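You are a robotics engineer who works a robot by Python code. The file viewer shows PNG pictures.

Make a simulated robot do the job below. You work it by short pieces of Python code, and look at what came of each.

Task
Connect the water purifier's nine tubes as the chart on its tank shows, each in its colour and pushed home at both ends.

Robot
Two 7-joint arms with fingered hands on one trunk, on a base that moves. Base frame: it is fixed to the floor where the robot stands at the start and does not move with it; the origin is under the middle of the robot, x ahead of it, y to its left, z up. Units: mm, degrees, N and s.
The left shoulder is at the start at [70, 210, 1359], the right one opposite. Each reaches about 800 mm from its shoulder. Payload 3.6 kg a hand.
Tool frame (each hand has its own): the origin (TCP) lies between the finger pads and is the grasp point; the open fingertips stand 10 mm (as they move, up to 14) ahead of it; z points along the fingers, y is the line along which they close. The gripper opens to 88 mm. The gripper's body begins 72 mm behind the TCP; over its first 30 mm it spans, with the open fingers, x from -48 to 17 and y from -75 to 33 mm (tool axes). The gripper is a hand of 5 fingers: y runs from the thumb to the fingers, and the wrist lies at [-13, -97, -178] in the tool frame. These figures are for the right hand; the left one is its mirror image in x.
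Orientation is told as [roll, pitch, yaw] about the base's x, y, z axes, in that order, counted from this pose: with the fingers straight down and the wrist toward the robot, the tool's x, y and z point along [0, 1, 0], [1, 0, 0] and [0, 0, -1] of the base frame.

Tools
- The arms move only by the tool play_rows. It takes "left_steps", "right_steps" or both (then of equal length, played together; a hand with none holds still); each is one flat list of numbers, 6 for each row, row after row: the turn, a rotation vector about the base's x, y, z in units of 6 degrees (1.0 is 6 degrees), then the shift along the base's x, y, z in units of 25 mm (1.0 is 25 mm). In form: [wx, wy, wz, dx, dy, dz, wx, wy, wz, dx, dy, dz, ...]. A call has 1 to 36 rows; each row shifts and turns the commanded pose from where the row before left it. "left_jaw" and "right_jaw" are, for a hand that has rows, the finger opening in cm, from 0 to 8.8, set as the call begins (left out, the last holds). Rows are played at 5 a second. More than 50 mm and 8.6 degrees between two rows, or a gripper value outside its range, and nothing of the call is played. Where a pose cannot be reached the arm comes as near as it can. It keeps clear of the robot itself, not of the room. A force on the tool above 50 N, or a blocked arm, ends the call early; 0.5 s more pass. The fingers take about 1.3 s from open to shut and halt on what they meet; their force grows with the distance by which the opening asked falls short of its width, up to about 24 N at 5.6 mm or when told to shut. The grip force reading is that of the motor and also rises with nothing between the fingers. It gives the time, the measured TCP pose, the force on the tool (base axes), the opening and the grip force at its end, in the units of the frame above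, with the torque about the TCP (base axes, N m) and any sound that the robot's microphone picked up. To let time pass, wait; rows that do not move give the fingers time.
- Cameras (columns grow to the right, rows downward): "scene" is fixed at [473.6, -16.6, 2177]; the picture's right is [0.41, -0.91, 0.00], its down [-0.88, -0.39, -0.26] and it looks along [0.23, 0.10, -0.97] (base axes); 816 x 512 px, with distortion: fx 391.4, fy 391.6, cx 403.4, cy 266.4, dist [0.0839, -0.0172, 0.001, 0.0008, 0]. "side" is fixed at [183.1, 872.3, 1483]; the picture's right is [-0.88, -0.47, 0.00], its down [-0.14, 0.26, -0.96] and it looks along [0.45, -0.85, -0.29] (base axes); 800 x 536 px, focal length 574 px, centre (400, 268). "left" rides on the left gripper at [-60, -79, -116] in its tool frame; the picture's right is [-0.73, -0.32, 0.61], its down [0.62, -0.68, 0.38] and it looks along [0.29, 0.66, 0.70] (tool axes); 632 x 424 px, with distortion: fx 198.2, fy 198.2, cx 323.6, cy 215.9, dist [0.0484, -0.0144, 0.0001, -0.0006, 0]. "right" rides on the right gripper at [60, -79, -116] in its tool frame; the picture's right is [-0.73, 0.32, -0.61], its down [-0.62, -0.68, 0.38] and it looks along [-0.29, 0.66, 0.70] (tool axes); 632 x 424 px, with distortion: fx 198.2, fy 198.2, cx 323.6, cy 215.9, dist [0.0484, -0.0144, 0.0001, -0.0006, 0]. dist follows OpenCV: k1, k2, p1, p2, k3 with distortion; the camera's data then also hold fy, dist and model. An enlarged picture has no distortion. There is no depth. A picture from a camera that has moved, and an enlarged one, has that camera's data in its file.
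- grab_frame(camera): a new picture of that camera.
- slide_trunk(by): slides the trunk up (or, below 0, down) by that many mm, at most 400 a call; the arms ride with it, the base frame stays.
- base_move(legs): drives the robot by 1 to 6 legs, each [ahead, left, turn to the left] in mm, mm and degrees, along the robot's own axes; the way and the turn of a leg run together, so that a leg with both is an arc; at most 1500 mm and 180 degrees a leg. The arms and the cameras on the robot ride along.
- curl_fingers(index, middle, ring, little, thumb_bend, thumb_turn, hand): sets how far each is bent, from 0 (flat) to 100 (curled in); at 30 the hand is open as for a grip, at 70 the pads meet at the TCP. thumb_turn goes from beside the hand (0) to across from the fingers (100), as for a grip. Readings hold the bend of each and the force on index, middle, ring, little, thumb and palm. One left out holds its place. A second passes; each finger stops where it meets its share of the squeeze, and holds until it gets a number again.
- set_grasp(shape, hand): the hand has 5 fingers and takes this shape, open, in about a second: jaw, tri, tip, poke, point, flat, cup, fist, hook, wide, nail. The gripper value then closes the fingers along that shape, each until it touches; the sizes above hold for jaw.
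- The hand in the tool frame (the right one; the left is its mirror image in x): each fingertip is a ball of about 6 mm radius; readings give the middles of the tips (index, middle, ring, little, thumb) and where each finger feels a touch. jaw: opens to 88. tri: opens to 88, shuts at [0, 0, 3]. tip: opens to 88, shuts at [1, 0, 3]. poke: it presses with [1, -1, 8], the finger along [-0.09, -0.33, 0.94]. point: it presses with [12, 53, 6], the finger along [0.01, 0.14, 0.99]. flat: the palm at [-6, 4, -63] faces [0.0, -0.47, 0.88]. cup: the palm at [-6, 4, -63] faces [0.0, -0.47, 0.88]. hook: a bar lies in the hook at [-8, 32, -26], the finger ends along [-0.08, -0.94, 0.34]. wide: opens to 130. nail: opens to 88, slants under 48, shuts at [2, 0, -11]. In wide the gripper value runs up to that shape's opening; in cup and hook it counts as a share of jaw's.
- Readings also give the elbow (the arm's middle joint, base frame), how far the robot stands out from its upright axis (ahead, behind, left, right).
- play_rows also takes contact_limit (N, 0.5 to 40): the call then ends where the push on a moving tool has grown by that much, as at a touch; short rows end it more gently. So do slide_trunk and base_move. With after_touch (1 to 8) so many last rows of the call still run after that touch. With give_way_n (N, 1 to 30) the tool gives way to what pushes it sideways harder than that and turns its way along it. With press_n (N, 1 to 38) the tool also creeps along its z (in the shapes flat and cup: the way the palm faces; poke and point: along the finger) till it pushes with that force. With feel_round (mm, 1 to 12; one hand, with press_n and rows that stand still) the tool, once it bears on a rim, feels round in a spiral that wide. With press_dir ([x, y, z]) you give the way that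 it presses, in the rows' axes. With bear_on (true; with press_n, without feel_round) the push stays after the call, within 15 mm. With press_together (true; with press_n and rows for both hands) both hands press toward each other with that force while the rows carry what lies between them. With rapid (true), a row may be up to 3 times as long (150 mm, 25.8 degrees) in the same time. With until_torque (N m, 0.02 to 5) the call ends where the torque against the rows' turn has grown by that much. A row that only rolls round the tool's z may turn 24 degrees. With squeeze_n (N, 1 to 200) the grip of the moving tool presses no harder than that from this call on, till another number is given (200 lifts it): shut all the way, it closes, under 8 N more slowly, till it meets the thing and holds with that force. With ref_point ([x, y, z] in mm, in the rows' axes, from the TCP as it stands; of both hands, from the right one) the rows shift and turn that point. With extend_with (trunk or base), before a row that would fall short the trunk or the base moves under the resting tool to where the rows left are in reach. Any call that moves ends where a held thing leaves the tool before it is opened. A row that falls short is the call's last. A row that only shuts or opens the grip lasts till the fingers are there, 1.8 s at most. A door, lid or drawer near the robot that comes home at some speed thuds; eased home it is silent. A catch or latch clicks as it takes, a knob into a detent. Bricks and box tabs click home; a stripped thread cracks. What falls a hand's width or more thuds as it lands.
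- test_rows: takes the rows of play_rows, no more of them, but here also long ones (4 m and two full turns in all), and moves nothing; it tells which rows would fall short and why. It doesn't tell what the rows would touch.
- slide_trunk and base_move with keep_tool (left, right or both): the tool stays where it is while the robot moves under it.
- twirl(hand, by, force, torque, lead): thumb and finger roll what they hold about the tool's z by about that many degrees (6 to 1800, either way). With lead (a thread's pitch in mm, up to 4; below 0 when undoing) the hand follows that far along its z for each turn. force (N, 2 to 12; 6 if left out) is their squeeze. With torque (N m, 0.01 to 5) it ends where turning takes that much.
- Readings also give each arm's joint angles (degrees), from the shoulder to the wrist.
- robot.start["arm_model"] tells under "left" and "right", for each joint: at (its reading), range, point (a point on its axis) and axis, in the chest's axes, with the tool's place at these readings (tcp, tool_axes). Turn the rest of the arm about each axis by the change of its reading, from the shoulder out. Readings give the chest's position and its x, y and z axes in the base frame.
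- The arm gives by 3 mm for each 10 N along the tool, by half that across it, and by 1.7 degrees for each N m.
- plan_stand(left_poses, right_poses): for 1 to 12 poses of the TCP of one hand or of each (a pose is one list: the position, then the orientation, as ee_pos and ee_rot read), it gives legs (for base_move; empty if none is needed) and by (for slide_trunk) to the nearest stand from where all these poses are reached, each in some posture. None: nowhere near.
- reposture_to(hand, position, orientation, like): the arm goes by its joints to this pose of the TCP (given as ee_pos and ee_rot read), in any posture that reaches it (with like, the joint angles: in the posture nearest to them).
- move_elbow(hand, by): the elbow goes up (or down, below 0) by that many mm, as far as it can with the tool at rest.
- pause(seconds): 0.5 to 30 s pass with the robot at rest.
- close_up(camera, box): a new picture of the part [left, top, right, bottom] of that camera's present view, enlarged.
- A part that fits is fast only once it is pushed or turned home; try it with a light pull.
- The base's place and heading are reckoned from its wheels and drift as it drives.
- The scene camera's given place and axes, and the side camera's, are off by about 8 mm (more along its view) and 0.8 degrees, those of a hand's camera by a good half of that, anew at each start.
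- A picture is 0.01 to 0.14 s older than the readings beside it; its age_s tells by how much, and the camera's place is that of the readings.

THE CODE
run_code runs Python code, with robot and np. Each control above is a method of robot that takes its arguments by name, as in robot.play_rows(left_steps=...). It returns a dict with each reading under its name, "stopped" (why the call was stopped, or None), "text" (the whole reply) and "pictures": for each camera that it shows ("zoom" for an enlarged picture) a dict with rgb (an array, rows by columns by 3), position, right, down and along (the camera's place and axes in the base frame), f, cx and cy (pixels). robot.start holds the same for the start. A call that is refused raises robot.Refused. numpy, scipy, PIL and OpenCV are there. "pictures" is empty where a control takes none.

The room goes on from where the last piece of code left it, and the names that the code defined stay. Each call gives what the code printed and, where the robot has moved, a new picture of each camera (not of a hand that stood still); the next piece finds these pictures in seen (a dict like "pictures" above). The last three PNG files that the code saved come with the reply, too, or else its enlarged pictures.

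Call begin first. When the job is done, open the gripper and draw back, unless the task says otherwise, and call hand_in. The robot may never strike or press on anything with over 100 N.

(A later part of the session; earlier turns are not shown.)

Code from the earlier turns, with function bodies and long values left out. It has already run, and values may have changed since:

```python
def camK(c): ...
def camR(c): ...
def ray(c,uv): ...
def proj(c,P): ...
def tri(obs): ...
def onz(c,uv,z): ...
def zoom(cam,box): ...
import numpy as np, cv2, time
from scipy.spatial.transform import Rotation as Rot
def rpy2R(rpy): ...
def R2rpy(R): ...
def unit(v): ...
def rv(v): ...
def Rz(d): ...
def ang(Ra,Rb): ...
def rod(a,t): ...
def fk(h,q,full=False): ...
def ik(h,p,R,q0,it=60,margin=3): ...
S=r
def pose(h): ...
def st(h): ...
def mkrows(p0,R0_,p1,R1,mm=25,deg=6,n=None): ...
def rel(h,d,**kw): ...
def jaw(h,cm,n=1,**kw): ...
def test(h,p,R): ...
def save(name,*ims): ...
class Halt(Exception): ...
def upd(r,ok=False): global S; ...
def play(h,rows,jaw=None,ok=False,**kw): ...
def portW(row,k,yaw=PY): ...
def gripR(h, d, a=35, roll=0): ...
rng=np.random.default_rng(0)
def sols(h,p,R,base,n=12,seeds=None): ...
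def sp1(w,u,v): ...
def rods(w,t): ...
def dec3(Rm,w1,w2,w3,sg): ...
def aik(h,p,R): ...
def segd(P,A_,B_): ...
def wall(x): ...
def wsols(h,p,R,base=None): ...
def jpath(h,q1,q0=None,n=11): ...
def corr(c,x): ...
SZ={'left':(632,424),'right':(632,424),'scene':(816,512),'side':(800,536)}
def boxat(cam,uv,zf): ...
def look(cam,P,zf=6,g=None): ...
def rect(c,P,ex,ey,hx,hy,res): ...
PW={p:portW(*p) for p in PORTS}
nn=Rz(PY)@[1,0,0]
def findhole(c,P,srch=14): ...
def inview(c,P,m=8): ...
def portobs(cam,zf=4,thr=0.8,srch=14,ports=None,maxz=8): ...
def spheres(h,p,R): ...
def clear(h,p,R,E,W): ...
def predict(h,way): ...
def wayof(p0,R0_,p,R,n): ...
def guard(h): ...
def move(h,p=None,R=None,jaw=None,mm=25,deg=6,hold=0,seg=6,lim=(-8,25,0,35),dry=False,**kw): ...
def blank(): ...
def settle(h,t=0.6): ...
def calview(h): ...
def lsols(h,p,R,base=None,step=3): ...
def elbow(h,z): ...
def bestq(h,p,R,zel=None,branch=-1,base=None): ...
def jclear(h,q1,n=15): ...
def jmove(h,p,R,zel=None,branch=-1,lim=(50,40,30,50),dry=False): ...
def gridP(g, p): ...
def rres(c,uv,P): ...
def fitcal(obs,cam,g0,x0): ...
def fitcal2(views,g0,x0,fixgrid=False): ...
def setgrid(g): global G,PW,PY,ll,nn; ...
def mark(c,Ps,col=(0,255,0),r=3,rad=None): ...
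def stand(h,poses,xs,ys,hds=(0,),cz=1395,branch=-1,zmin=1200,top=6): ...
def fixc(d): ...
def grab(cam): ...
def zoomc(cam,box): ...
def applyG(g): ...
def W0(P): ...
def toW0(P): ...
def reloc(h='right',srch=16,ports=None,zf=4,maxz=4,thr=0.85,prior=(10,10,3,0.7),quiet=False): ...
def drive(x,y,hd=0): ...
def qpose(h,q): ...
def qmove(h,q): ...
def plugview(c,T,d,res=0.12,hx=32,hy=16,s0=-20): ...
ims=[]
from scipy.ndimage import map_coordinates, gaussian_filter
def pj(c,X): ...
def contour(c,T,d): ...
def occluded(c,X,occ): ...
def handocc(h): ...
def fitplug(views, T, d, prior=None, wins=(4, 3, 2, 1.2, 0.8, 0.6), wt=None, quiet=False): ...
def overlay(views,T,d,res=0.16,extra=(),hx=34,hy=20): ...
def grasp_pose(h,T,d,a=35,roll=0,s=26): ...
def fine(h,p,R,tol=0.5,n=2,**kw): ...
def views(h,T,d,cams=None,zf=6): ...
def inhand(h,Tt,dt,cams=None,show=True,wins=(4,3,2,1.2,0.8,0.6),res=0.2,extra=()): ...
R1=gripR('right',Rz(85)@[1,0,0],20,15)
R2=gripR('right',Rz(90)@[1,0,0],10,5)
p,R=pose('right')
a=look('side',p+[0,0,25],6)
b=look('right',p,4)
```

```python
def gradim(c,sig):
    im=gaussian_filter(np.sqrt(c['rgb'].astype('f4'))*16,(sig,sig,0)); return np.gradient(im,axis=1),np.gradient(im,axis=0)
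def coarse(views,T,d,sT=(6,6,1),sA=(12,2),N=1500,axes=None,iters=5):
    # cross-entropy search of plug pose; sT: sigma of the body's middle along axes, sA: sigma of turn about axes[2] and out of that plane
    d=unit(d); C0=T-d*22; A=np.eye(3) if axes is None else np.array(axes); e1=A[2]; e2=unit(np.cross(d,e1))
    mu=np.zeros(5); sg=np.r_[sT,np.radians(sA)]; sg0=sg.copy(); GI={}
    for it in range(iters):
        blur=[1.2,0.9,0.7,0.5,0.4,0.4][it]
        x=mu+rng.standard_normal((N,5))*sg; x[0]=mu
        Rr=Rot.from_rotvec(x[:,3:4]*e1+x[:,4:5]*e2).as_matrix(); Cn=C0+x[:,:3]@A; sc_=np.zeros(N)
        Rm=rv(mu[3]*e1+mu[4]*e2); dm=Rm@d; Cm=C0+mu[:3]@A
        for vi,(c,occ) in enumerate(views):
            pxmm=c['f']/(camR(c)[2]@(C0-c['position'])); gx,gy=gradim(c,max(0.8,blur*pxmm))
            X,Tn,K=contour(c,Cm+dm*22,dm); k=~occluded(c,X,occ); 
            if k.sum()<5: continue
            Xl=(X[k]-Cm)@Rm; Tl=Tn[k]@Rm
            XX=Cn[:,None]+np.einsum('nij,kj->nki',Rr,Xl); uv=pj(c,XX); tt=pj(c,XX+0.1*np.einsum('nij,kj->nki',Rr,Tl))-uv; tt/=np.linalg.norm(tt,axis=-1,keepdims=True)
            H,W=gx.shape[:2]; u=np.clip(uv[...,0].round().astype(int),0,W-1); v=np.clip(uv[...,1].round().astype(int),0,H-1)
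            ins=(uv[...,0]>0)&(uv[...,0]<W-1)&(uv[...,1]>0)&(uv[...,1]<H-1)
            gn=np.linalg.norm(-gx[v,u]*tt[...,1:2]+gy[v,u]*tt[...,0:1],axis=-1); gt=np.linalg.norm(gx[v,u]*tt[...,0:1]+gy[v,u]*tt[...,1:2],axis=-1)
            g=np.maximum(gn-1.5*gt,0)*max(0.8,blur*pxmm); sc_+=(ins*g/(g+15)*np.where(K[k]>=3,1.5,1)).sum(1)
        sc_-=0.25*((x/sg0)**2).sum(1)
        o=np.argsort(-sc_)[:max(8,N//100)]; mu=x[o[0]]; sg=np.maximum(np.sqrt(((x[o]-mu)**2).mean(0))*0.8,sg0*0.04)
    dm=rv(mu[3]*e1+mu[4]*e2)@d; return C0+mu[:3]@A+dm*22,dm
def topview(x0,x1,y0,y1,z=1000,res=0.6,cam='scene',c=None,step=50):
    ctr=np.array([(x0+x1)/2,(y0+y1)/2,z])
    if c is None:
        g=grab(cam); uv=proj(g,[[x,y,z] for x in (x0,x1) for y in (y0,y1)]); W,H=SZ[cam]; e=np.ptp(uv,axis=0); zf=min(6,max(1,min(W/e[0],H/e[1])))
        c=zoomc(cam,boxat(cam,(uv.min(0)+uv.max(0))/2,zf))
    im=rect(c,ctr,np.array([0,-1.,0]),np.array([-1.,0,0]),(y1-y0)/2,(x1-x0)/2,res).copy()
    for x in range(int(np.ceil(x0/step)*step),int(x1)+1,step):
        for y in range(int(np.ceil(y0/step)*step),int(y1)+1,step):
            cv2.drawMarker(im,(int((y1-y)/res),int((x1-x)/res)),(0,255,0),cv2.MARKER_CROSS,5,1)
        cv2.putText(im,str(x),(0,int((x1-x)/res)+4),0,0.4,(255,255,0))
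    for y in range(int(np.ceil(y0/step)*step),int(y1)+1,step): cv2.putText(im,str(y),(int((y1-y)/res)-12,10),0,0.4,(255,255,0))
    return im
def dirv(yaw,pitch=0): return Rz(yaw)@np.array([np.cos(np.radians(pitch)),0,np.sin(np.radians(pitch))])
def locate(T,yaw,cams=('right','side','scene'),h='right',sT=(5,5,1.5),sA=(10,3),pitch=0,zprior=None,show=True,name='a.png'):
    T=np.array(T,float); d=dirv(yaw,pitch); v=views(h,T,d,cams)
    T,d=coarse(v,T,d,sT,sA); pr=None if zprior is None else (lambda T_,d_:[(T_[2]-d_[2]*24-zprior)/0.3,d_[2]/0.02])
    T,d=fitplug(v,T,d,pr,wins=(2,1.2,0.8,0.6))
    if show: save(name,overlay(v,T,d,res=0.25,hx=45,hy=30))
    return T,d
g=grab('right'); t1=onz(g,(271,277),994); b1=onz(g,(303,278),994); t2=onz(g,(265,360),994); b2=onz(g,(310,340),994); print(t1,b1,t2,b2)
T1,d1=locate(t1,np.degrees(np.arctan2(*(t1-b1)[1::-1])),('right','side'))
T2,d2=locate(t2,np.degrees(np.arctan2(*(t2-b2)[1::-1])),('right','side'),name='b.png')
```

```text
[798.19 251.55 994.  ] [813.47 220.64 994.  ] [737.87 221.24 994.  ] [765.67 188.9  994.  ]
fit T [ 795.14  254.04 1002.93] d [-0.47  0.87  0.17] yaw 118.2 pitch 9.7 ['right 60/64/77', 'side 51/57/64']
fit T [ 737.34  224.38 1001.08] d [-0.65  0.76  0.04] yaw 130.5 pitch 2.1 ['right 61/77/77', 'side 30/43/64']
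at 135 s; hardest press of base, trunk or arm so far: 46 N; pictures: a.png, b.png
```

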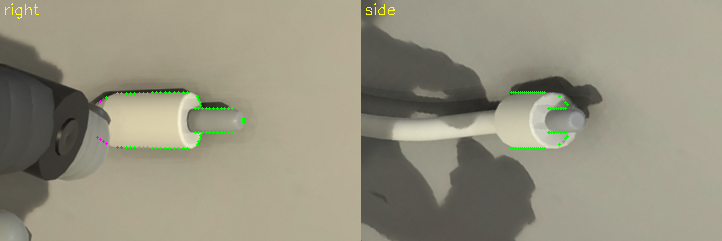

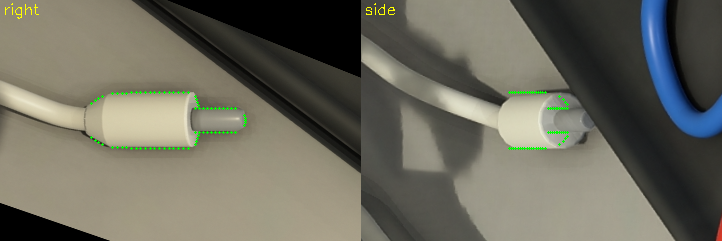

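```python
reloc(maxz=3)
v1=views('right',T1,d1,('right',)); v1b=views('right',T2,d2,('right',))
pg,Rg=grasp_pose('right',T1,dirv(118),32,-8,24)
move('right',pg+[0,0,45]-dirv(118)*35,Rg,jaw=3.0,dry=True)
move('right',pg+[0,0,45]-dirv(118)*35,Rg,jaw=3.0,seg=12); settle('right'); st('right')
v=v1+views('right',T1,d1); T1,d1=fitplug(v,T1,d1); im=overlay(v,T1,d1,res=0.25,hx=45,hy=30)
v=v1b+views('right',T2,d2); T2,d2=fitplug(v,T2,d2); save('a.png',np.vstack([im,overlay(v,T2,d2,res=0.25,hx=45,hy=30)]))
```

```text
reloc 5 holes, change [-0.09 -1.94 -0.25  0.02] rms 0.10 G [ 903.1   254.01 1059.16   12.32]
clear [ 47.45  98.42  33.41 185.06] margin 1 [  93.2    27.41 -145.47   72.46   48.09   24.41   89.15] [ 585.04  -28.94 1391.35] every row is in reach
right t 137.7 p [824.4, 199.1, 1050.9] rot [31.8, -8.1, 27.9] F [-0.5, -0.2, 0.2] M [0.02, 0.0, -0.02] open 29.3 grip 0.0 
   q [94.6, 26.7, -147.8, 73.3, 52.4, 25.1, 86.1] elbow [584.7, -27.4, 1396.9]
fit T [ 795.46  253.91 1001.46] d [-0.47  0.87  0.17] yaw 118.2 pitch 9.7 ['right 61/67/77', 'right 7/22/75', 'side 53/59/64', 'scene 51/70/77']
fit T [737.01 223.13 997.39] d [-0.65  0.76  0.05] yaw 130.7 pitch 3.0 ['right 68/77/77', 'right 26/69/75', 'side 53/60/64', 'scene 50/60/77']
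at 138 s; hardest press of base, trunk or arm so far: 46 N; pictures: scene, right, side, a.png
```

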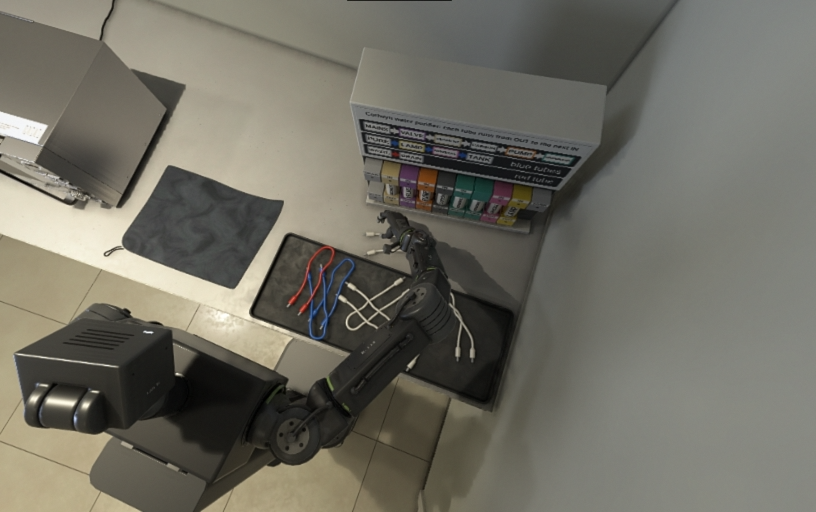

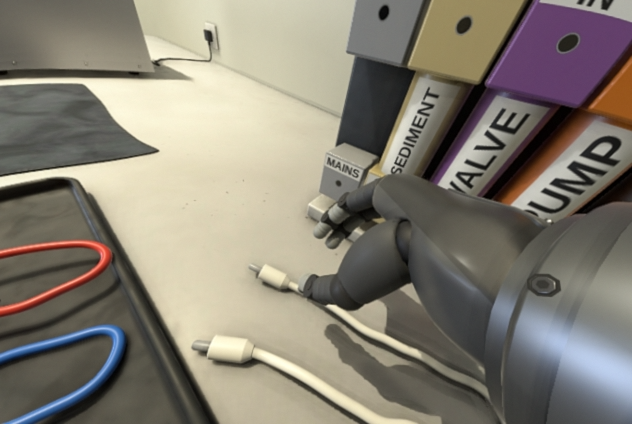

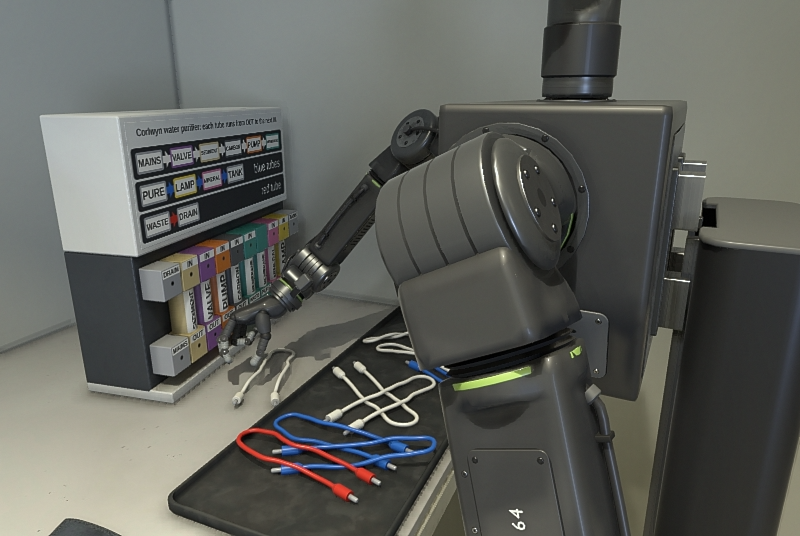

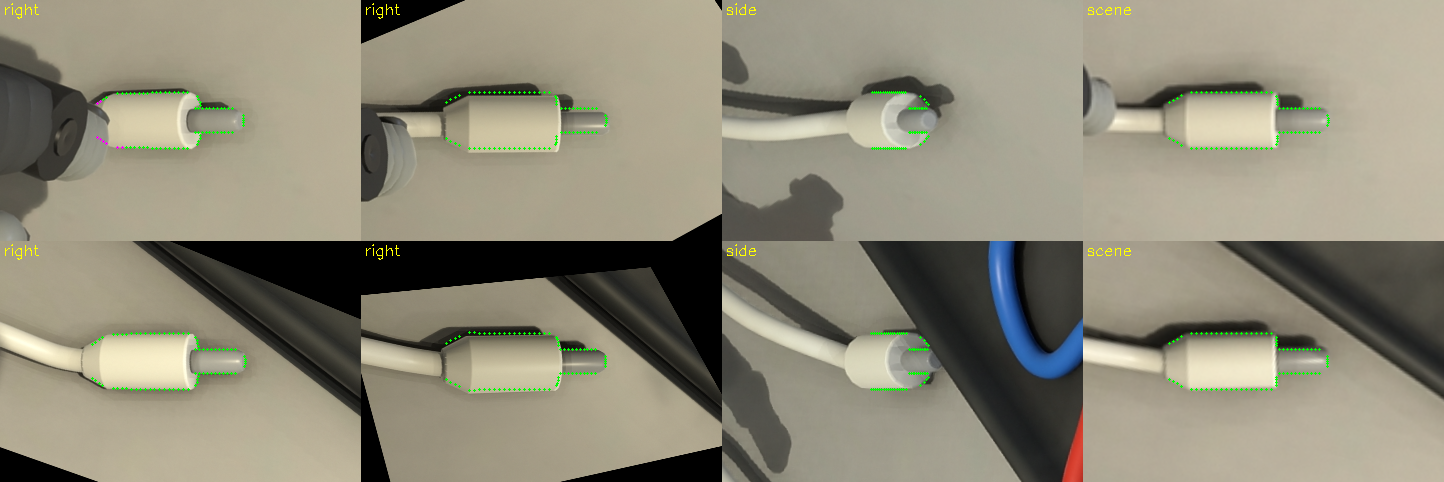

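```python
elbow('right',1280); st('right')
GC=np.array([0.0,0,2.6])
pg,Rg=grasp_pose('right',T1,d1,30,-8,24)
move('right',pg+[0,0,15],Rg,mm=12); settle('right'); print(pose('right')[0]-pg,ang(pose('right')[1],Rg))
move('right',pg+[0,0,5],Rg,mm=6); print(pose('right')[0]-pg); settle('right'); print(pose('right')[0]-pg,ang(pose('right')[1],Rg))
move('right',pg+[0,0,0.5],Rg,mm=3,jaw=2.2); print(pose('right')[0]-pg); settle('right'); print(pose('right')[0]-pg,ang(pose('right')[1],Rg)); st('right'); print(S['right_fingertips'],S['right_finger forces'])
v=views('right',T1,d1); save('a.png',overlay(v,T1,d1,res=0.25,hx=45,hy=35))
```

```text
right t 139.8 p [823.2, 198.5, 1050.4] rot [31.9, -8.0, 28.1] F [-0.3, 0.6, 0.0] M [0.03, 0.03, -0.02] open 29.3 grip 0.0 
   q [61.4, 40.2, -84.4, 72.5, -60.0, 28.4, 160.9] elbow [524.1, -77.1, 1282.5]
[ 0.25  1.94 14.52] 0.11149816328492618
[ 1.05 -0.36  5.82]
[ 1.25 -0.46  5.72] 0.11149816328492618
[-0.65 -1.66  2.72]
[-0.55 -1.06  3.92] 0.12479909126413646
right t 144.9 p [806.6, 230.4, 1003.3] rot [39.8, -8.0, 26.9] F [1.0, -1.1, 5.2] M [-0.02, 0.01, 0.01] open 21.3 grip 0.2 
   q [51.1, 33.5, -76.5, 63.9, -51.5, 30.5, 149.1] elbow [519.8, -47.6, 1236.4]
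[[7.4, 16.7, 4.3], [-6.4, 16.9, 4.0], [-20.0, -6.0, -45.6], [-30.0, -7.0, -52.5], [0.2, -17.6, 2.3]] [0.0, 2.9, 0.0, 0.1, 2.0, 0.0]
at 145 s; hardest press of base, trunk or arm so far: 46 N; pictures: scene, right, side, a.png
```

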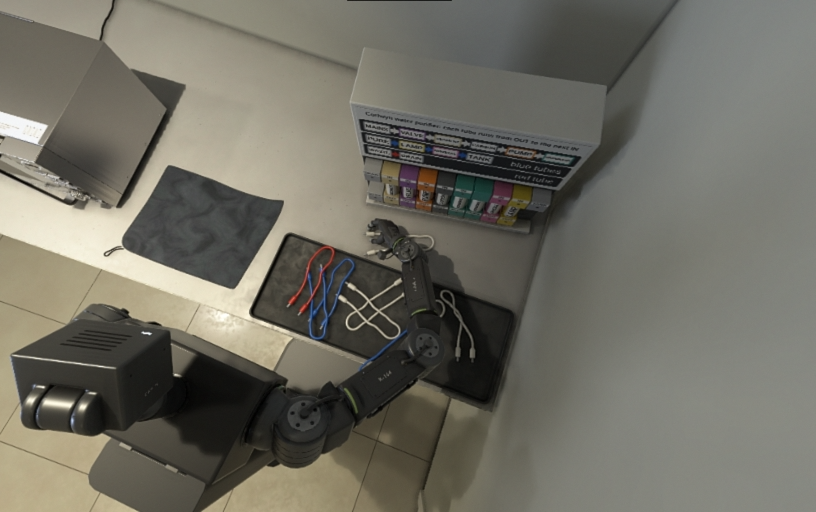

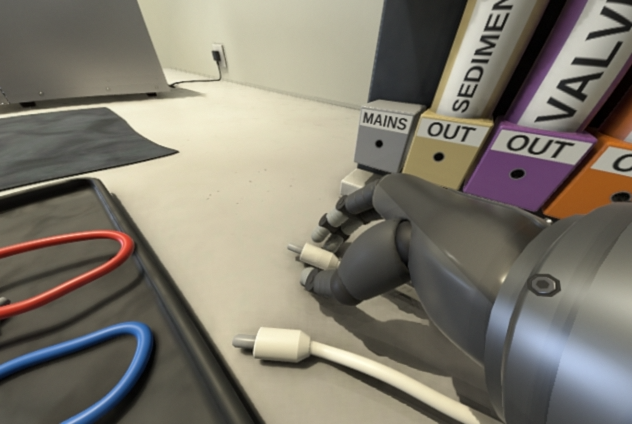

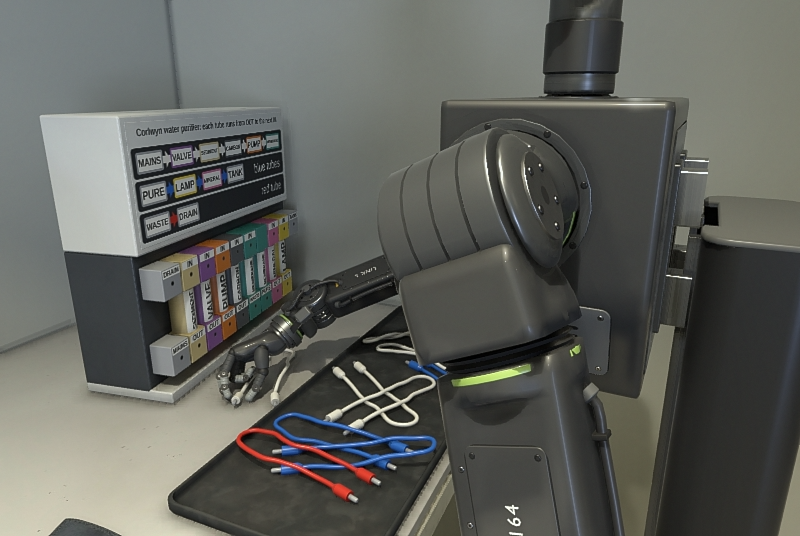

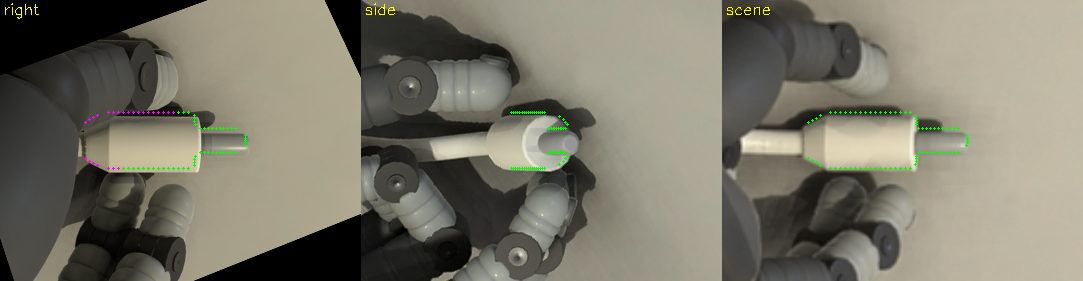

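```python
def fing(h='right'): print('  tips',[S[h+'_fingertips'][i] for i in (0,1,4)],'touch',[x for x in S.get(h+'_touch',[]) if x],'f',S[h+'_finger forces'],'open',S[h+'_opening'],'grip',S[h+'_grasp_force'],'t',S['time'])
def inhand(h,Tt,dt,cams=None,name='a.png',res=0.25,search=(3,3,3),sA=(8,8),extra=(),ret=False):
    p,R=pose(h); T=p+R@Tt; d=R@dt; v=views(h,T,d,cams); ft=np.array(S[h+'_fingertips'])
    mid=((ft[0]+ft[1])/2+ft[4])/2 if S[h+'_shape'] in ('tri','jaw') else (ft[0]+ft[4])/2
    if search is not None: T,d=coarse(v,T,d,search,sA,axes=R.T[[0,2,1]])
    def prior(T_,d_):
        Tl=R.T@(T_-p); dl=R.T@d_; c=Tl+dl*((mid-Tl)@dl); return [(c[1]-mid[1])/2.0,dl[1]/0.25]
    T,d=fitplug(v,T,d,prior,wins=(2,1.2,0.8,0.6)); Tt=R.T@(T-p); dt=R.T@d; s_=(Tt-mid)@dt
    print('  in hand: tip',Tt,'a %.1f'%np.degrees(np.arctan2(dt[2],abs(dt[0]))),'skew %.1f'%np.degrees(np.arcsin(dt[1])),'s %.1f'%s_,'off',Tt-dt*s_-mid)
    im=overlay(v,T,d,res=res,hx=40,hy=26,extra=extra)
    if name: save(name,im)
    return (Tt,dt,im) if ret else (Tt,dt)
rel('right',[0,0,1.2]); jaw('right',0,n=3,squeeze_n=12); fing(); st('right')
p,R=pose('right'); Tt=R.T@(T1-p); dt=R.T@d1
rel('right',[0,0,30],mm=8); settle('right'); fing()
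Tt,dt,i1=inhand('right',Tt,dt,ret=True)
settle('right',5); fing()
Tt,dt,i2=inhand('right',Tt,dt,ret=True); save('a.png',np.vstack([i1,i2]))
```

```text
tips [[8.3, 5.1, 4.0], [-7.7, 10.2, 3.0], [-0.3, -10.7, 2.2]] touch [[6.7, 3.1, 6.2], [-7.6, 8.2, 5.0], [-0.3, -7.0, 3.9]] f [4.8, 7.4, 0.0, 0.0, 9.6, 0.0] open 6.1 grip 11.9 t 147.3
right t 147.3 p [805.0, 230.7, 1002.4] rot [39.8, -7.9, 26.8] F [0.3, 0.1, 2.7] M [0.05, -0.05, -0.02] open 6.1 grip 11.9 
   q [51.2, 33.7, -76.7, 64.4, -51.6, 30.3, 149.4] elbow [519.6, -45.9, 1236.8]
  tips [[7.5, 3.5, 3.4], [-7.9, 10.9, 3.8], [0.4, -9.1, 2.3]] touch [[4.9, 1.6, 5.5], [-7.3, 6.6, 2.4], [-1.4, -6.1, 4.4]] f [3.3, 4.5, 0.0, 0.1, 6.2, 0.0] open 6.0 grip 8.0 t 149.4
fit T [ 795.61  252.27 1020.67] d [-0.47  0.88 -0.09] yaw 118.5 pitch -5.0 ['right 1/14/73', 'side 40/44/69', 'scene 23/26/75']
  in hand: tip [12.32 -0.62 23.73] a 44.5 skew -2.4 s 23.2 off [-4.34  1.29  4.48]
  tips [[7.5, 3.5, 3.4], [-7.9, 10.9, 3.8], [0.4, -9.1, 2.3]] touch [[5.1, 1.8, 7.2], [-8.2, 7.5, 2.8], [-1.2, -6.8, 3.6]] f [3.4, 4.4, 0.0, 0.1, 6.3, 0.0] open 6.0 grip 8.5 t 154.4
fit T [ 795.62  252.34 1020.68] d [-0.48  0.88 -0.08] yaw 118.5 pitch -4.7 ['right 4/13/73', 'side 41/43/69', 'scene 23/25/75']
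  in hand: tip [12.47 -0.65 23.7 ] a 44.3 skew -2.3 s 23.3 off [-4.31  1.25  4.49]
at 154 s; hardest press of base, trunk or arm so far: 46 N; pictures: scene, right, side, a.png
```

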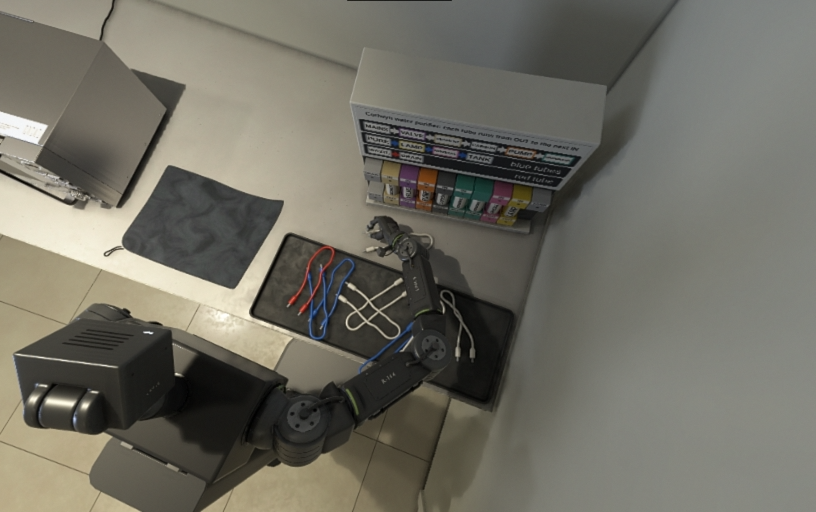

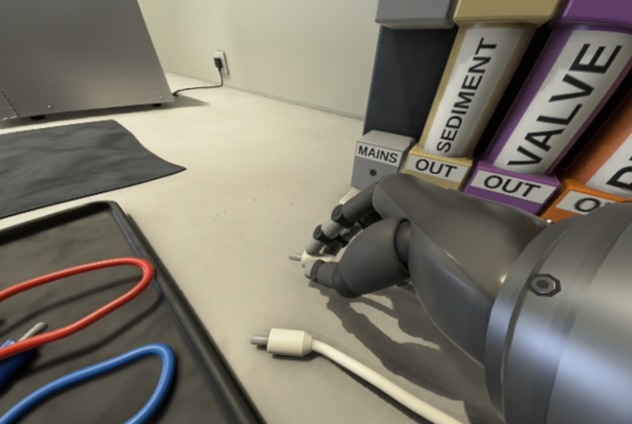

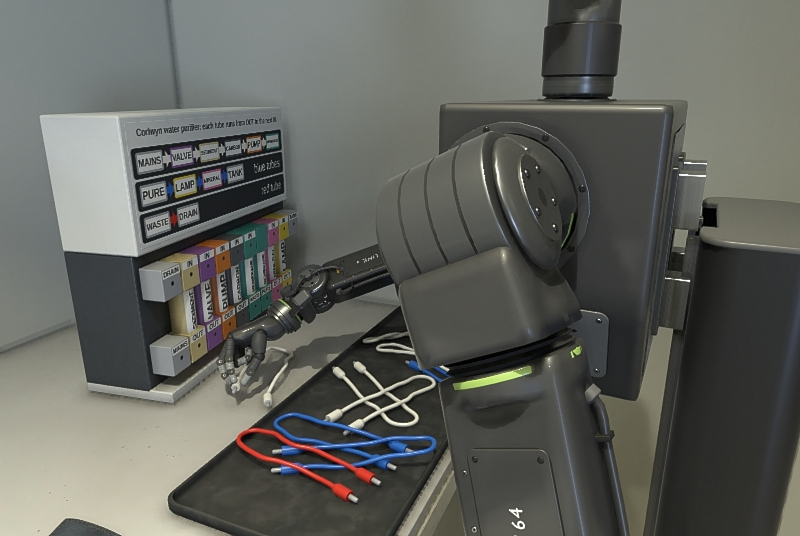

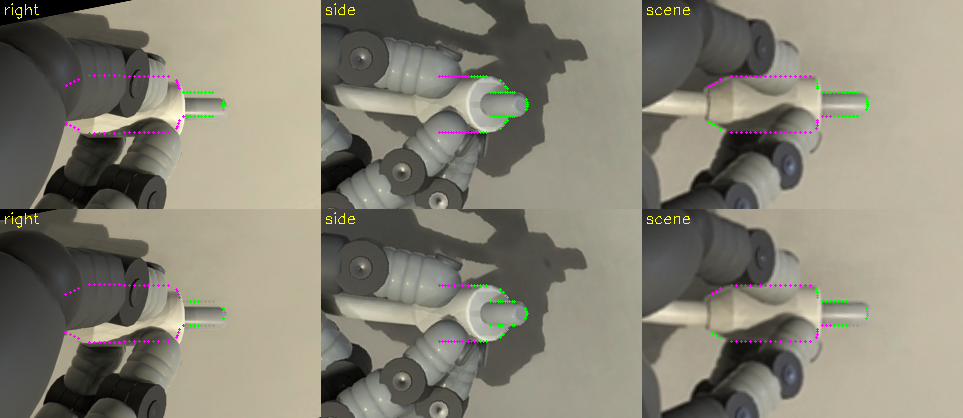

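```python
def insR(dt,roll,h='right',d=None):
    # hand orientation that puts the in-hand plug axis dt along the port axis, hand leaning by roll
    d=nn if d is None else d
    a=np.degrees(np.arctan2(dt[2],abs(dt[0]))); R=gripR(h,d,a,roll); w=np.cross(R@dt,d)
    return rod(unit(w),np.arcsin(np.linalg.norm(w)))@R if np.linalg.norm(w)>1e-6 else R
def inspose(port,Tt,dt,roll,gap,h='right'):
    R=insR(dt,roll,h); return PW[port]-nn*gap-R@Tt,R
for base in [(234,309,0,1397),(270,309,0,1397),(270,370,0,1397),(300,330,0,1397)]:
    print(base)
    for roll in (0,12,25):
        o=[]
        for port in [('B',0),('T',0),('B',2),('T',2),('B',4),('T',3),('T',5),('B',6),('B',8),('T',9)]:
            p,R=inspose(port,Tt,dt,roll,-13); Q,E,mg,W=wsols('right',p,R,base); k=Q[:,5]<0; k2=~k
            o.append('%d/%d'%(mg[k].max() if k.any() else -1,mg[k2].max() if k2.any() else -1))
        print('  ',roll,*o)
```

```text
(234, 309, 0, 1397)
   0 -1/2 -1/3 5/11 -1/9 19/19 3/11 13/18 28/18 33/28 38/36
   12 4/14 -1/13 6/19 3/16 17/24 7/18 18/24 29/28 24/24 25/25
   25 8/22 0/20 12/26 7/21 23/33 12/23 25/29 37/42 -1/-1 -1/-1
(270, 309, 0, 1397)
   0 0/0 1/1 5/7 1/8 15/15 -1/9 8/13 25/14 35/18 36/30
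   12 10/11 6/11 7/15 2/12 12/21 3/14 14/20 24/23 40/33 39/39
   25 12/18 7/16 8/23 3/20 18/28 7/22 20/26 31/36 40/40 37/37
(270, 370, 0, 1397)
   0 6/6 3/6 9/10 -1/7 20/14 3/10 15/19 30/13 41/25 43/37
   12 9/11 5/11 7/17 3/14 18/20 8/17 21/25 31/25 33/33 29/29
   25 12/19 5/17 12/26 8/20 24/30 14/24 27/30 39/43 -1/-1 -1/-1
(300, 330, 0, 1397)
   0 1/1 3/3 5/5 3/5 14/14 0/6 7/12 24/11 34/12 36/26
   12 9/9 9/10 9/12 3/11 10/17 2/13 14/19 23/19 38/28 39/39
   25 16/16 11/16 9/21 2/18 17/25 7/20 20/26 30/33 48/48 39/39
at 154 s; hardest press of base, trunk or arm so far: 46 N; pictures: none, as the robot has not moved
```

```python
rel('right',[-15,-20,70],mm=15); st('right')
p,R=inspose(('B',4),Tt,dt,15,70); p=p+[0,0,50]
q,E,mg=bestq('right',p,R,1310,-1); print(q,E,mg,jclear('right',q)); jpath('right',q,n=6)
move('right',p,R,dry=True)
```

```text
right t 155.9 p [790.0, 209.6, 1100.3] rot [39.8, -7.9, 26.8] F [0.3, -0.5, -0.2] M [0.04, 0.01, 0.03] open 5.2 grip 8.3 
   q [62.7, 47.3, -83.0, 85.6, -59.6, 28.1, 170.3] elbow [507.7, -107.7, 1298.5]
[ 68.58  50.79 -86.64  99.29  28.89 -73.67 160.98] [ 505.61 -122.42 1320.27] 7.326697973941947 [ 97.71 138.21 -10.51 117.3 ]
  0.0 tcp [ 790.  208. 1101.] elbow [ 509. -109. 1296.] wrist [ 743.   47. 1215.]
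  0.2 tcp [ 840.  217. 1161.] elbow [ 509. -112. 1301.] wrist [ 738.   53. 1224.]
  0.4 tcp [ 886.  187. 1195.] elbow [ 508. -114. 1306.] wrist [ 732.   59. 1233.]
  0.6 tcp [ 910.  135. 1193.] elbow [ 507. -117. 1310.] wrist [ 726.   65. 1242.]
  0.8 tcp [ 901.   80. 1161.] elbow [ 507. -120. 1315.] wrist [ 719.   70. 1250.]
  1.0 tcp [ 853.   37. 1117.] elbow [ 506. -122. 1320.] wrist [ 712.   76. 1258.]
clear [ 98.43 137.52  65.17 113.59] margin 1 [  85.02   49.37 -108.85   99.32   34.55  -67.82  171.  ] [ 522.51 -118.03 1369.06] every row is in reach
at 156 s; hardest press of base, trunk or arm so far: 46 N; pictures: scene, right, side
```

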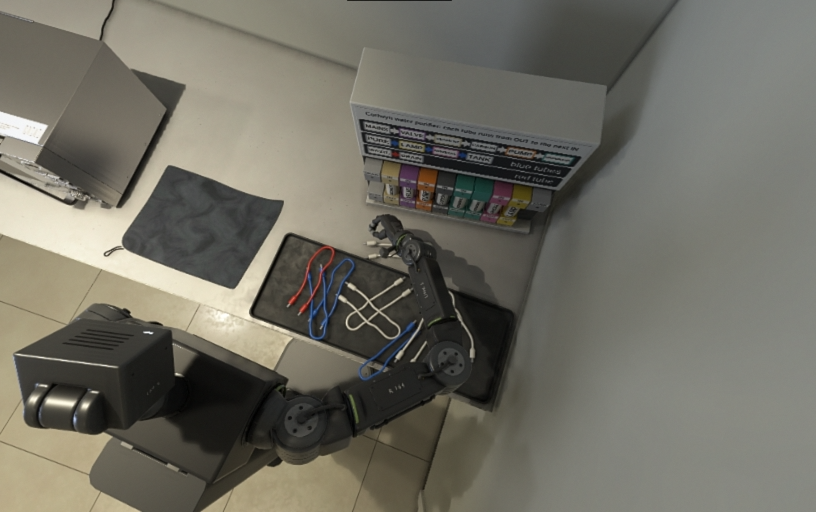

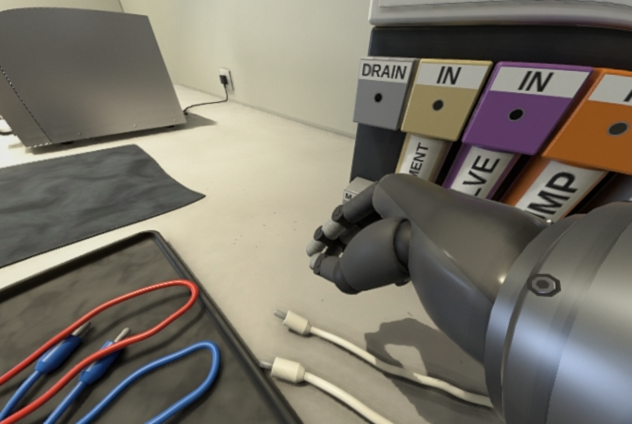

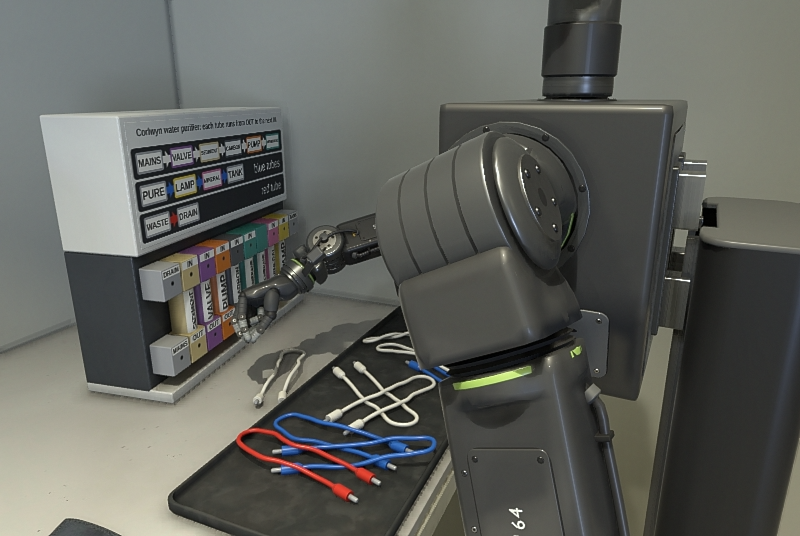

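```python
move('right',[790,230,1080],gripR('right',dirv(118),0,0),seg=12)
upd(robot.set_grasp(shape='nail',hand='right'))
ims=[]
for o in (4.0,3.0,2.4,1.4,0.6):
    jaw('right',o,n=5,squeeze_n=200); print(o,S['right_opening'],S['right_fingertips'],S['right_bend'])
    if o in (2.4,1.4):
        p,R=pose('right'); a=look('side',p+[0,0,15],6); ims.append(rect(a,p+[0,0,15],R[:,1],R[:,2],55,40,0.16))
        if o==1.4: b=look('right',p+[0,0,10],5)
save('a.png',*ims); save('b.png',b); st('right')
```

```text
>> stopped in row 1 (right hand): the held thing left the tool; the commanded pose is now the measured one
Traceback (most recent call last):
  File "code49", line 2, in <module>
    move('right',[790,230,1080],gripR('right',dirv(118),0,0),seg=12)
    ~~~~^^^^^^^^^^^^^^^^^^^^^^^^^^^^^^^^^^^^^^^^^^^^^^^^^^^^^^^^^^^^
  File "code19", line 40, in move
    r=play(h,rows[i:i+seg],jaw if i==0 else None,**kw); guard(h)
  File "code9", line 17, in play
    r=upd(robot.play_rows(**a,**kw),ok)
  File "code9", line 11, in upd
    if (r.get('stopped') and not ok) or bad: raise Halt(str(r.get('stopped')))
                                             ^^^^^^^^^^^^^^^^^^^^^^^^^^^^^^^^^
Halt: stopped in row 1 (right hand): the held thing left the tool; the commanded pose is now the measured one
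at 157 s; hardest press of base, trunk or arm so far: 46 N; pictures: scene, right, side
```

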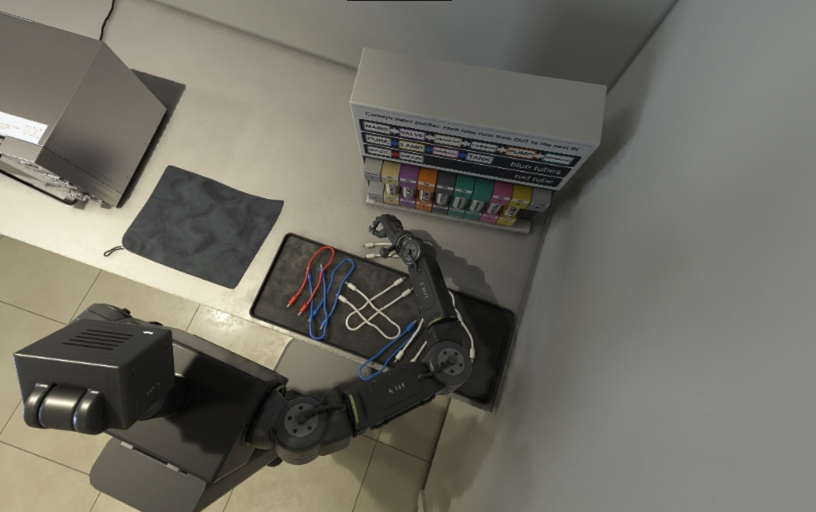

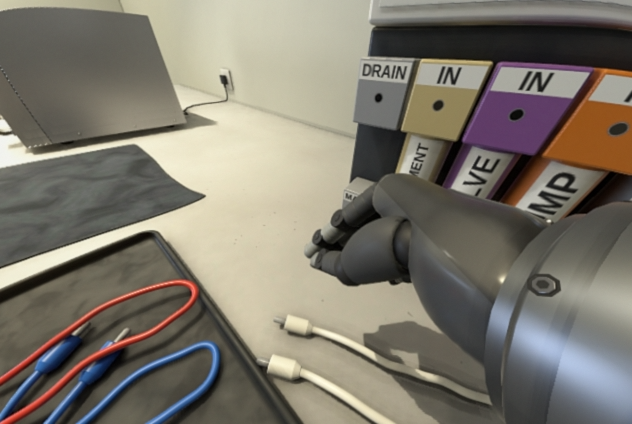

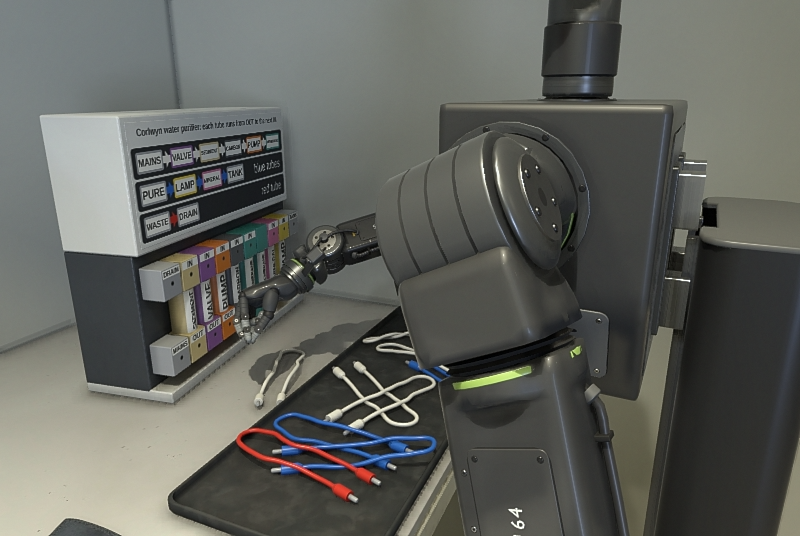

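```python
upd(robot.set_grasp(shape='nail',hand='right'))
move('right',[790,230,1080],gripR('right',dirv(118),0,0),seg=12)
ims=[]
for o in (4.0,3.0,2.4,1.4,0.6):
    jaw('right',o,n=5,squeeze_n=200); print(o,S['right_opening'],S['right_fingertips'],S['right_bend'])
    if o in (2.4,1.4):
        p,R=pose('right'); a=look('side',p+[0,0,15],6); ims.append(rect(a,p+[0,0,15],R[:,1],R[:,2],55,40,0.16))
        if o==1.4: b=look('right',p+[0,0,10],5)
save('a.png',*ims); save('b.png',b); st('right')
```

```text
4.0 40.1 [[1.3, 25.5, -10.6], [-7.4, -2.2, -38.8], [-20.6, -6.0, -45.5], [-30.4, -7.1, -51.3], [-0.1, -26.0, -12.0]] [60.0, 93.0, 95.0, 96.0, 39.0, 100.0]
3.0 30.5 [[1.0, 21.4, -10.5], [-6.9, -2.3, -40.2], [-20.6, -6.0, -45.5], [-30.7, -7.4, -52.1], [0.9, -21.8, -11.7]] [66.0, 93.0, 95.0, 96.0, 48.0, 100.0]
2.4 23.0 [[1.8, 18.2, -10.3], [-7.2, -3.6, -38.9], [-20.9, -6.1, -46.6], [-30.3, -7.4, -51.5], [2.2, -17.7, -12.1]] [70.0, 93.0, 95.0, 96.0, 50.0, 100.0]
1.4 12.9 [[2.1, 13.7, -10.1], [-6.5, -2.6, -40.2], [-20.9, -6.1, -46.6], [-30.4, -7.9, -52.6], [2.5, -13.3, -12.3]] [72.0, 93.0, 95.0, 96.0, 50.0, 100.0]
0.6 5.1 [[2.4, 9.0, -10.0], [-8.4, -2.5, -39.7], [-20.9, -6.1, -46.6], [-29.7, -6.7, -52.3], [3.0, -9.4, -11.1]] [74.0, 93.0, 95.0, 96.0, 50.0, 100.0]
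right t 170.9 p [791.6, 230.5, 1080.3] rot [0.2, -0.2, 28.0] F [0.5, -0.1, 0.3] M [-0.03, 0.01, -0.02] open 5.1 grip 0.1 
   q [107.7, 21.0, -143.3, 98.5, 42.2, -22.7, 89.7] elbow [589.5, 4.0, 1466.8]
at 171 s; hardest press of base, trunk or arm so far: 46 N; pictures: scene, right, side, a.png, b.png
```

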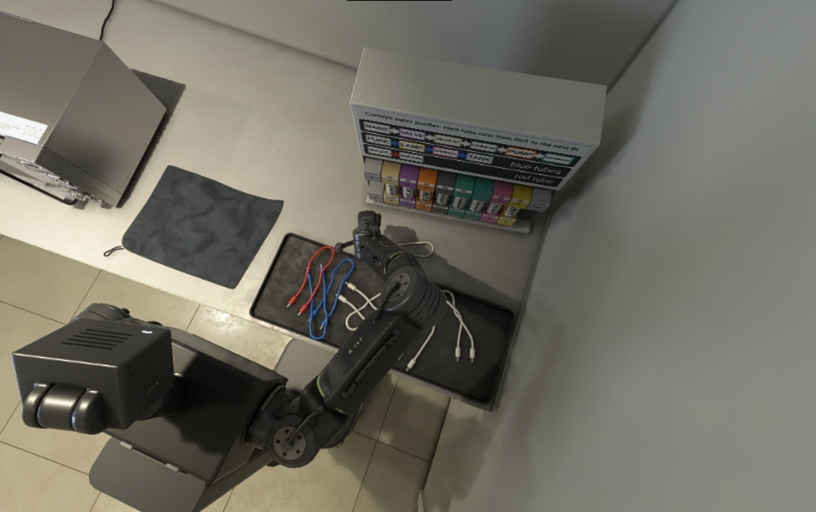

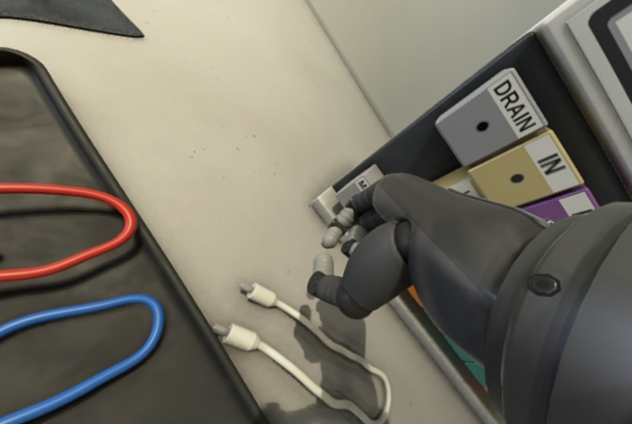

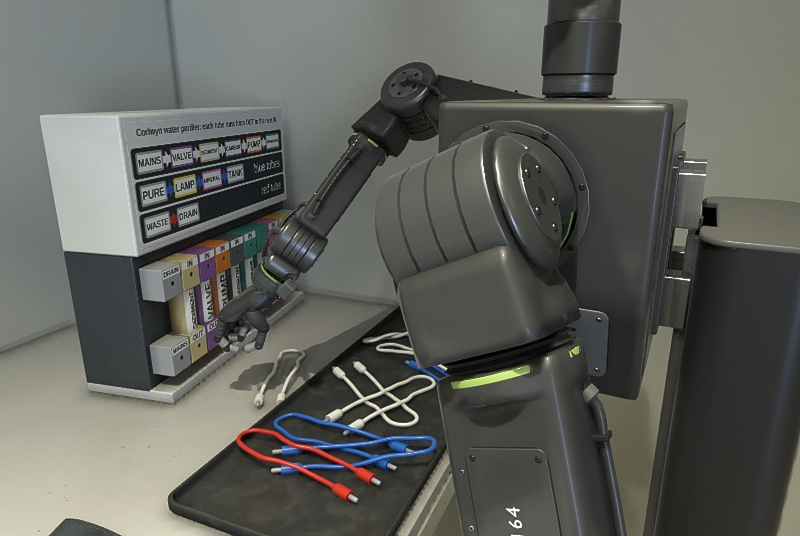

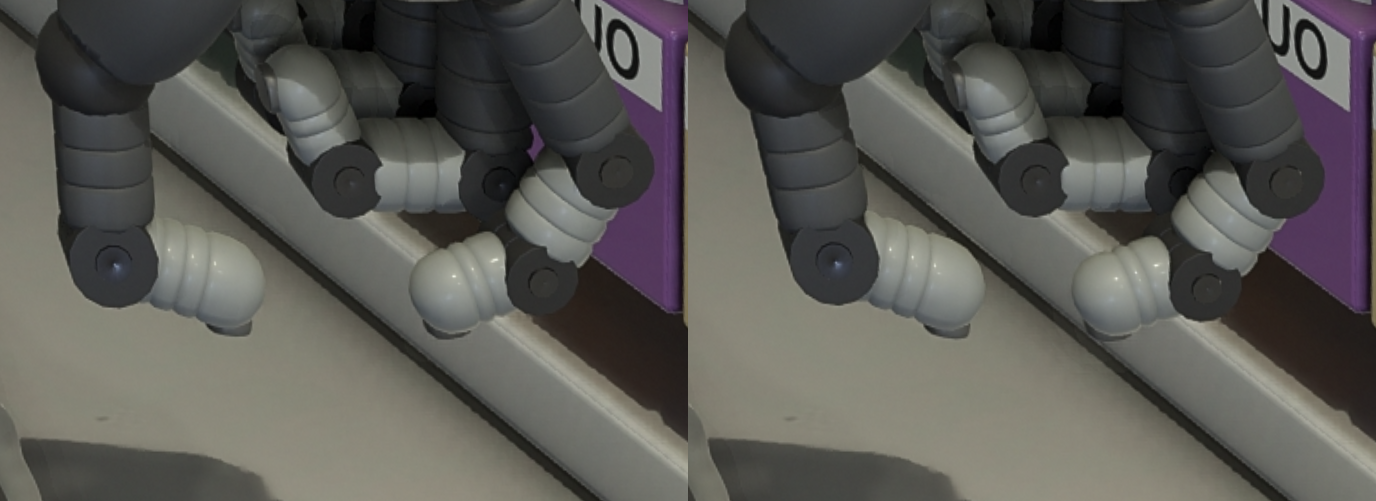

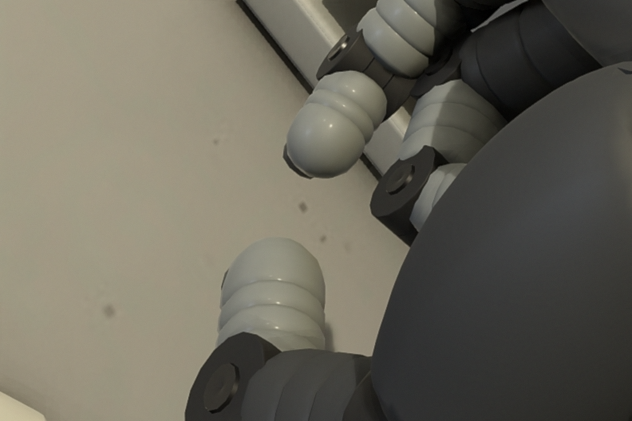

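```python
upd(robot.set_grasp(shape='tri',hand='right')); jaw('right',2.6,n=3)
def scan(a,rolls,bases,ports,gap=-13):
    dt=np.array([np.cos(np.radians(a)),0,np.sin(np.radians(a))]); Tt=GC+dt*24
    for base in bases:
        print('a',a,base)
        for roll in rolls:
            o=[]
            for port in ports:
                p,R=inspose(port,Tt,dt,roll,gap); Q,E,mg,W=wsols('right',p,R,base); k=Q[:,5]<0; k2=~k
                o.append('%d/%d'%(mg[k].max() if k.any() else -1,mg[k2].max() if k2.any() else -1))
            print('  ',roll,*o)
tp=[('T',k) for k in (0,1,2,3,4,5,7,8,9)]
scan(15,(15,30,45,60),[(280,310,0,1397),(300,380,0,1397),(290,460,0,1397)],tp)
```

```text
a 15 (280, 310, 0, 1397)
   15 12/12 12/12 13/13 13/13 13/13 15/15 18/18 24/24 -1/-1
   30 18/18 17/17 18/18 17/17 17/17 18/18 15/15 -1/-1 -1/-1
   45 24/24 23/23 22/22 20/20 19/19 16/16 -1/-1 -1/-1 -1/-1
   60 28/28 26/26 24/24 20/20 15/15 5/6 -1/-1 -1/-1 -1/-1
a 15 (300, 380, 0, 1397)
   15 12/12 13/13 12/12 14/14 14/14 15/15 26/26 -1/-1 -1/-1
   30 18/18 18/18 18/18 17/17 17/17 18/18 -1/-1 -1/-1 -1/-1
   45 24/24 23/23 21/21 20/20 18/18 14/13 -1/-1 -1/-1 -1/-1
   60 27/27 25/25 21/21 18/18 12/12 -1/-1 -1/-1 -1/-1 -1/-1
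a 15 (290, 460, 0, 1397)
   15 13/13 12/12 14/14 15/15 16/16 19/19 -1/-1 -1/-1 -1/-1
   30 17/17 18/18 17/17 17/17 19/19 17/17 -1/-1 -1/-1 -1/-1
   45 22/22 20/20 18/18 16/16 11/11 -1/-1 -1/-1 -1/-1 -1/-1
   60 22/22 20/20 16/15 7/7 -1/-1 -1/-1 -1/-1 -1/-1 -1/-1
at 174 s; hardest press of base, trunk or arm so far: 46 N; pictures: scene, right, side
```

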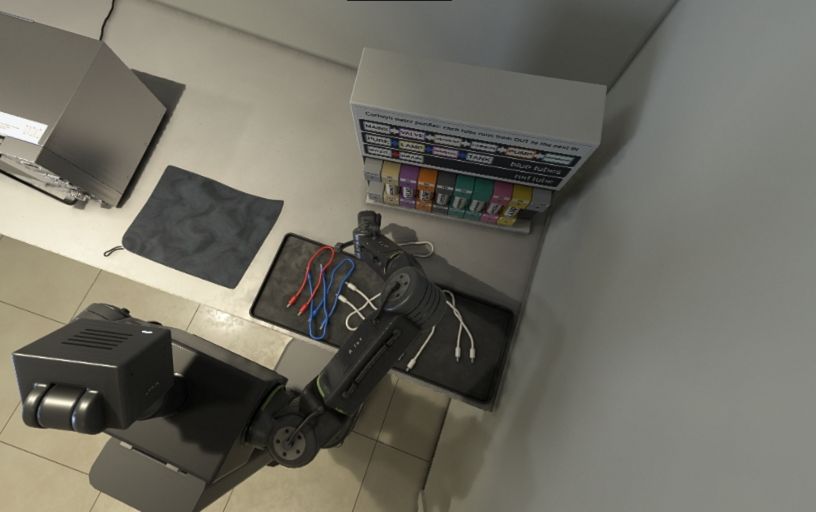

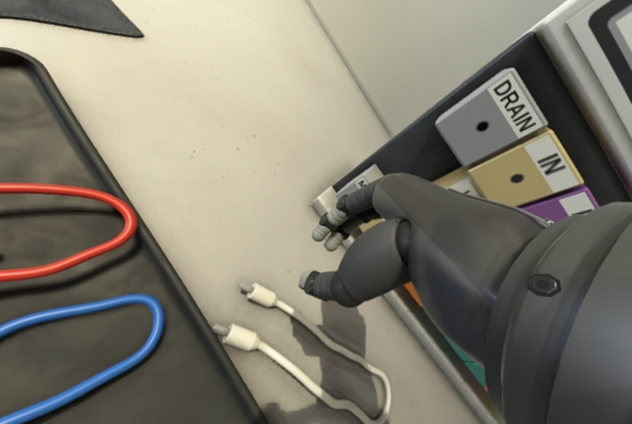

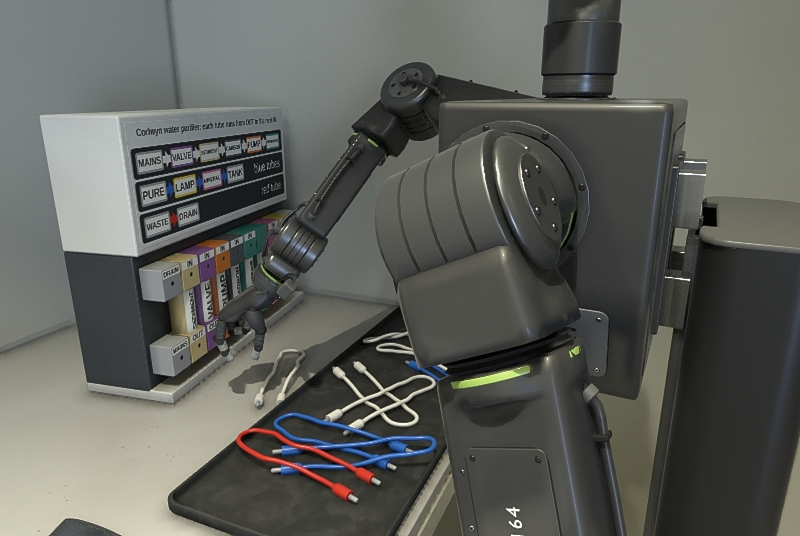

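```python
def guess(c,tip,back,z=997):
    t=onz(c,tip,z); b=onz(c,back,z); return t,float(np.degrees(np.arctan2(t[1]-b[1],t[0]-b[0])))
g=grab('right'); t,yw=guess(g,(241,287),(276,301)); print(t,yw)
T1,d1=locate(t,yw,sA=(10,6))
```

```text
[760.05 238.5  997.  ] 126.49602163612927
fit T [760.98 241.39 994.61] d [-0.55  0.83  0.11] yaw 123.6 pitch 6.2 ['right 70/73/77', 'side 26/34/64', 'scene 5/9/77']
at 174 s; hardest press of base, trunk or arm so far: 46 N; pictures: a.png
```

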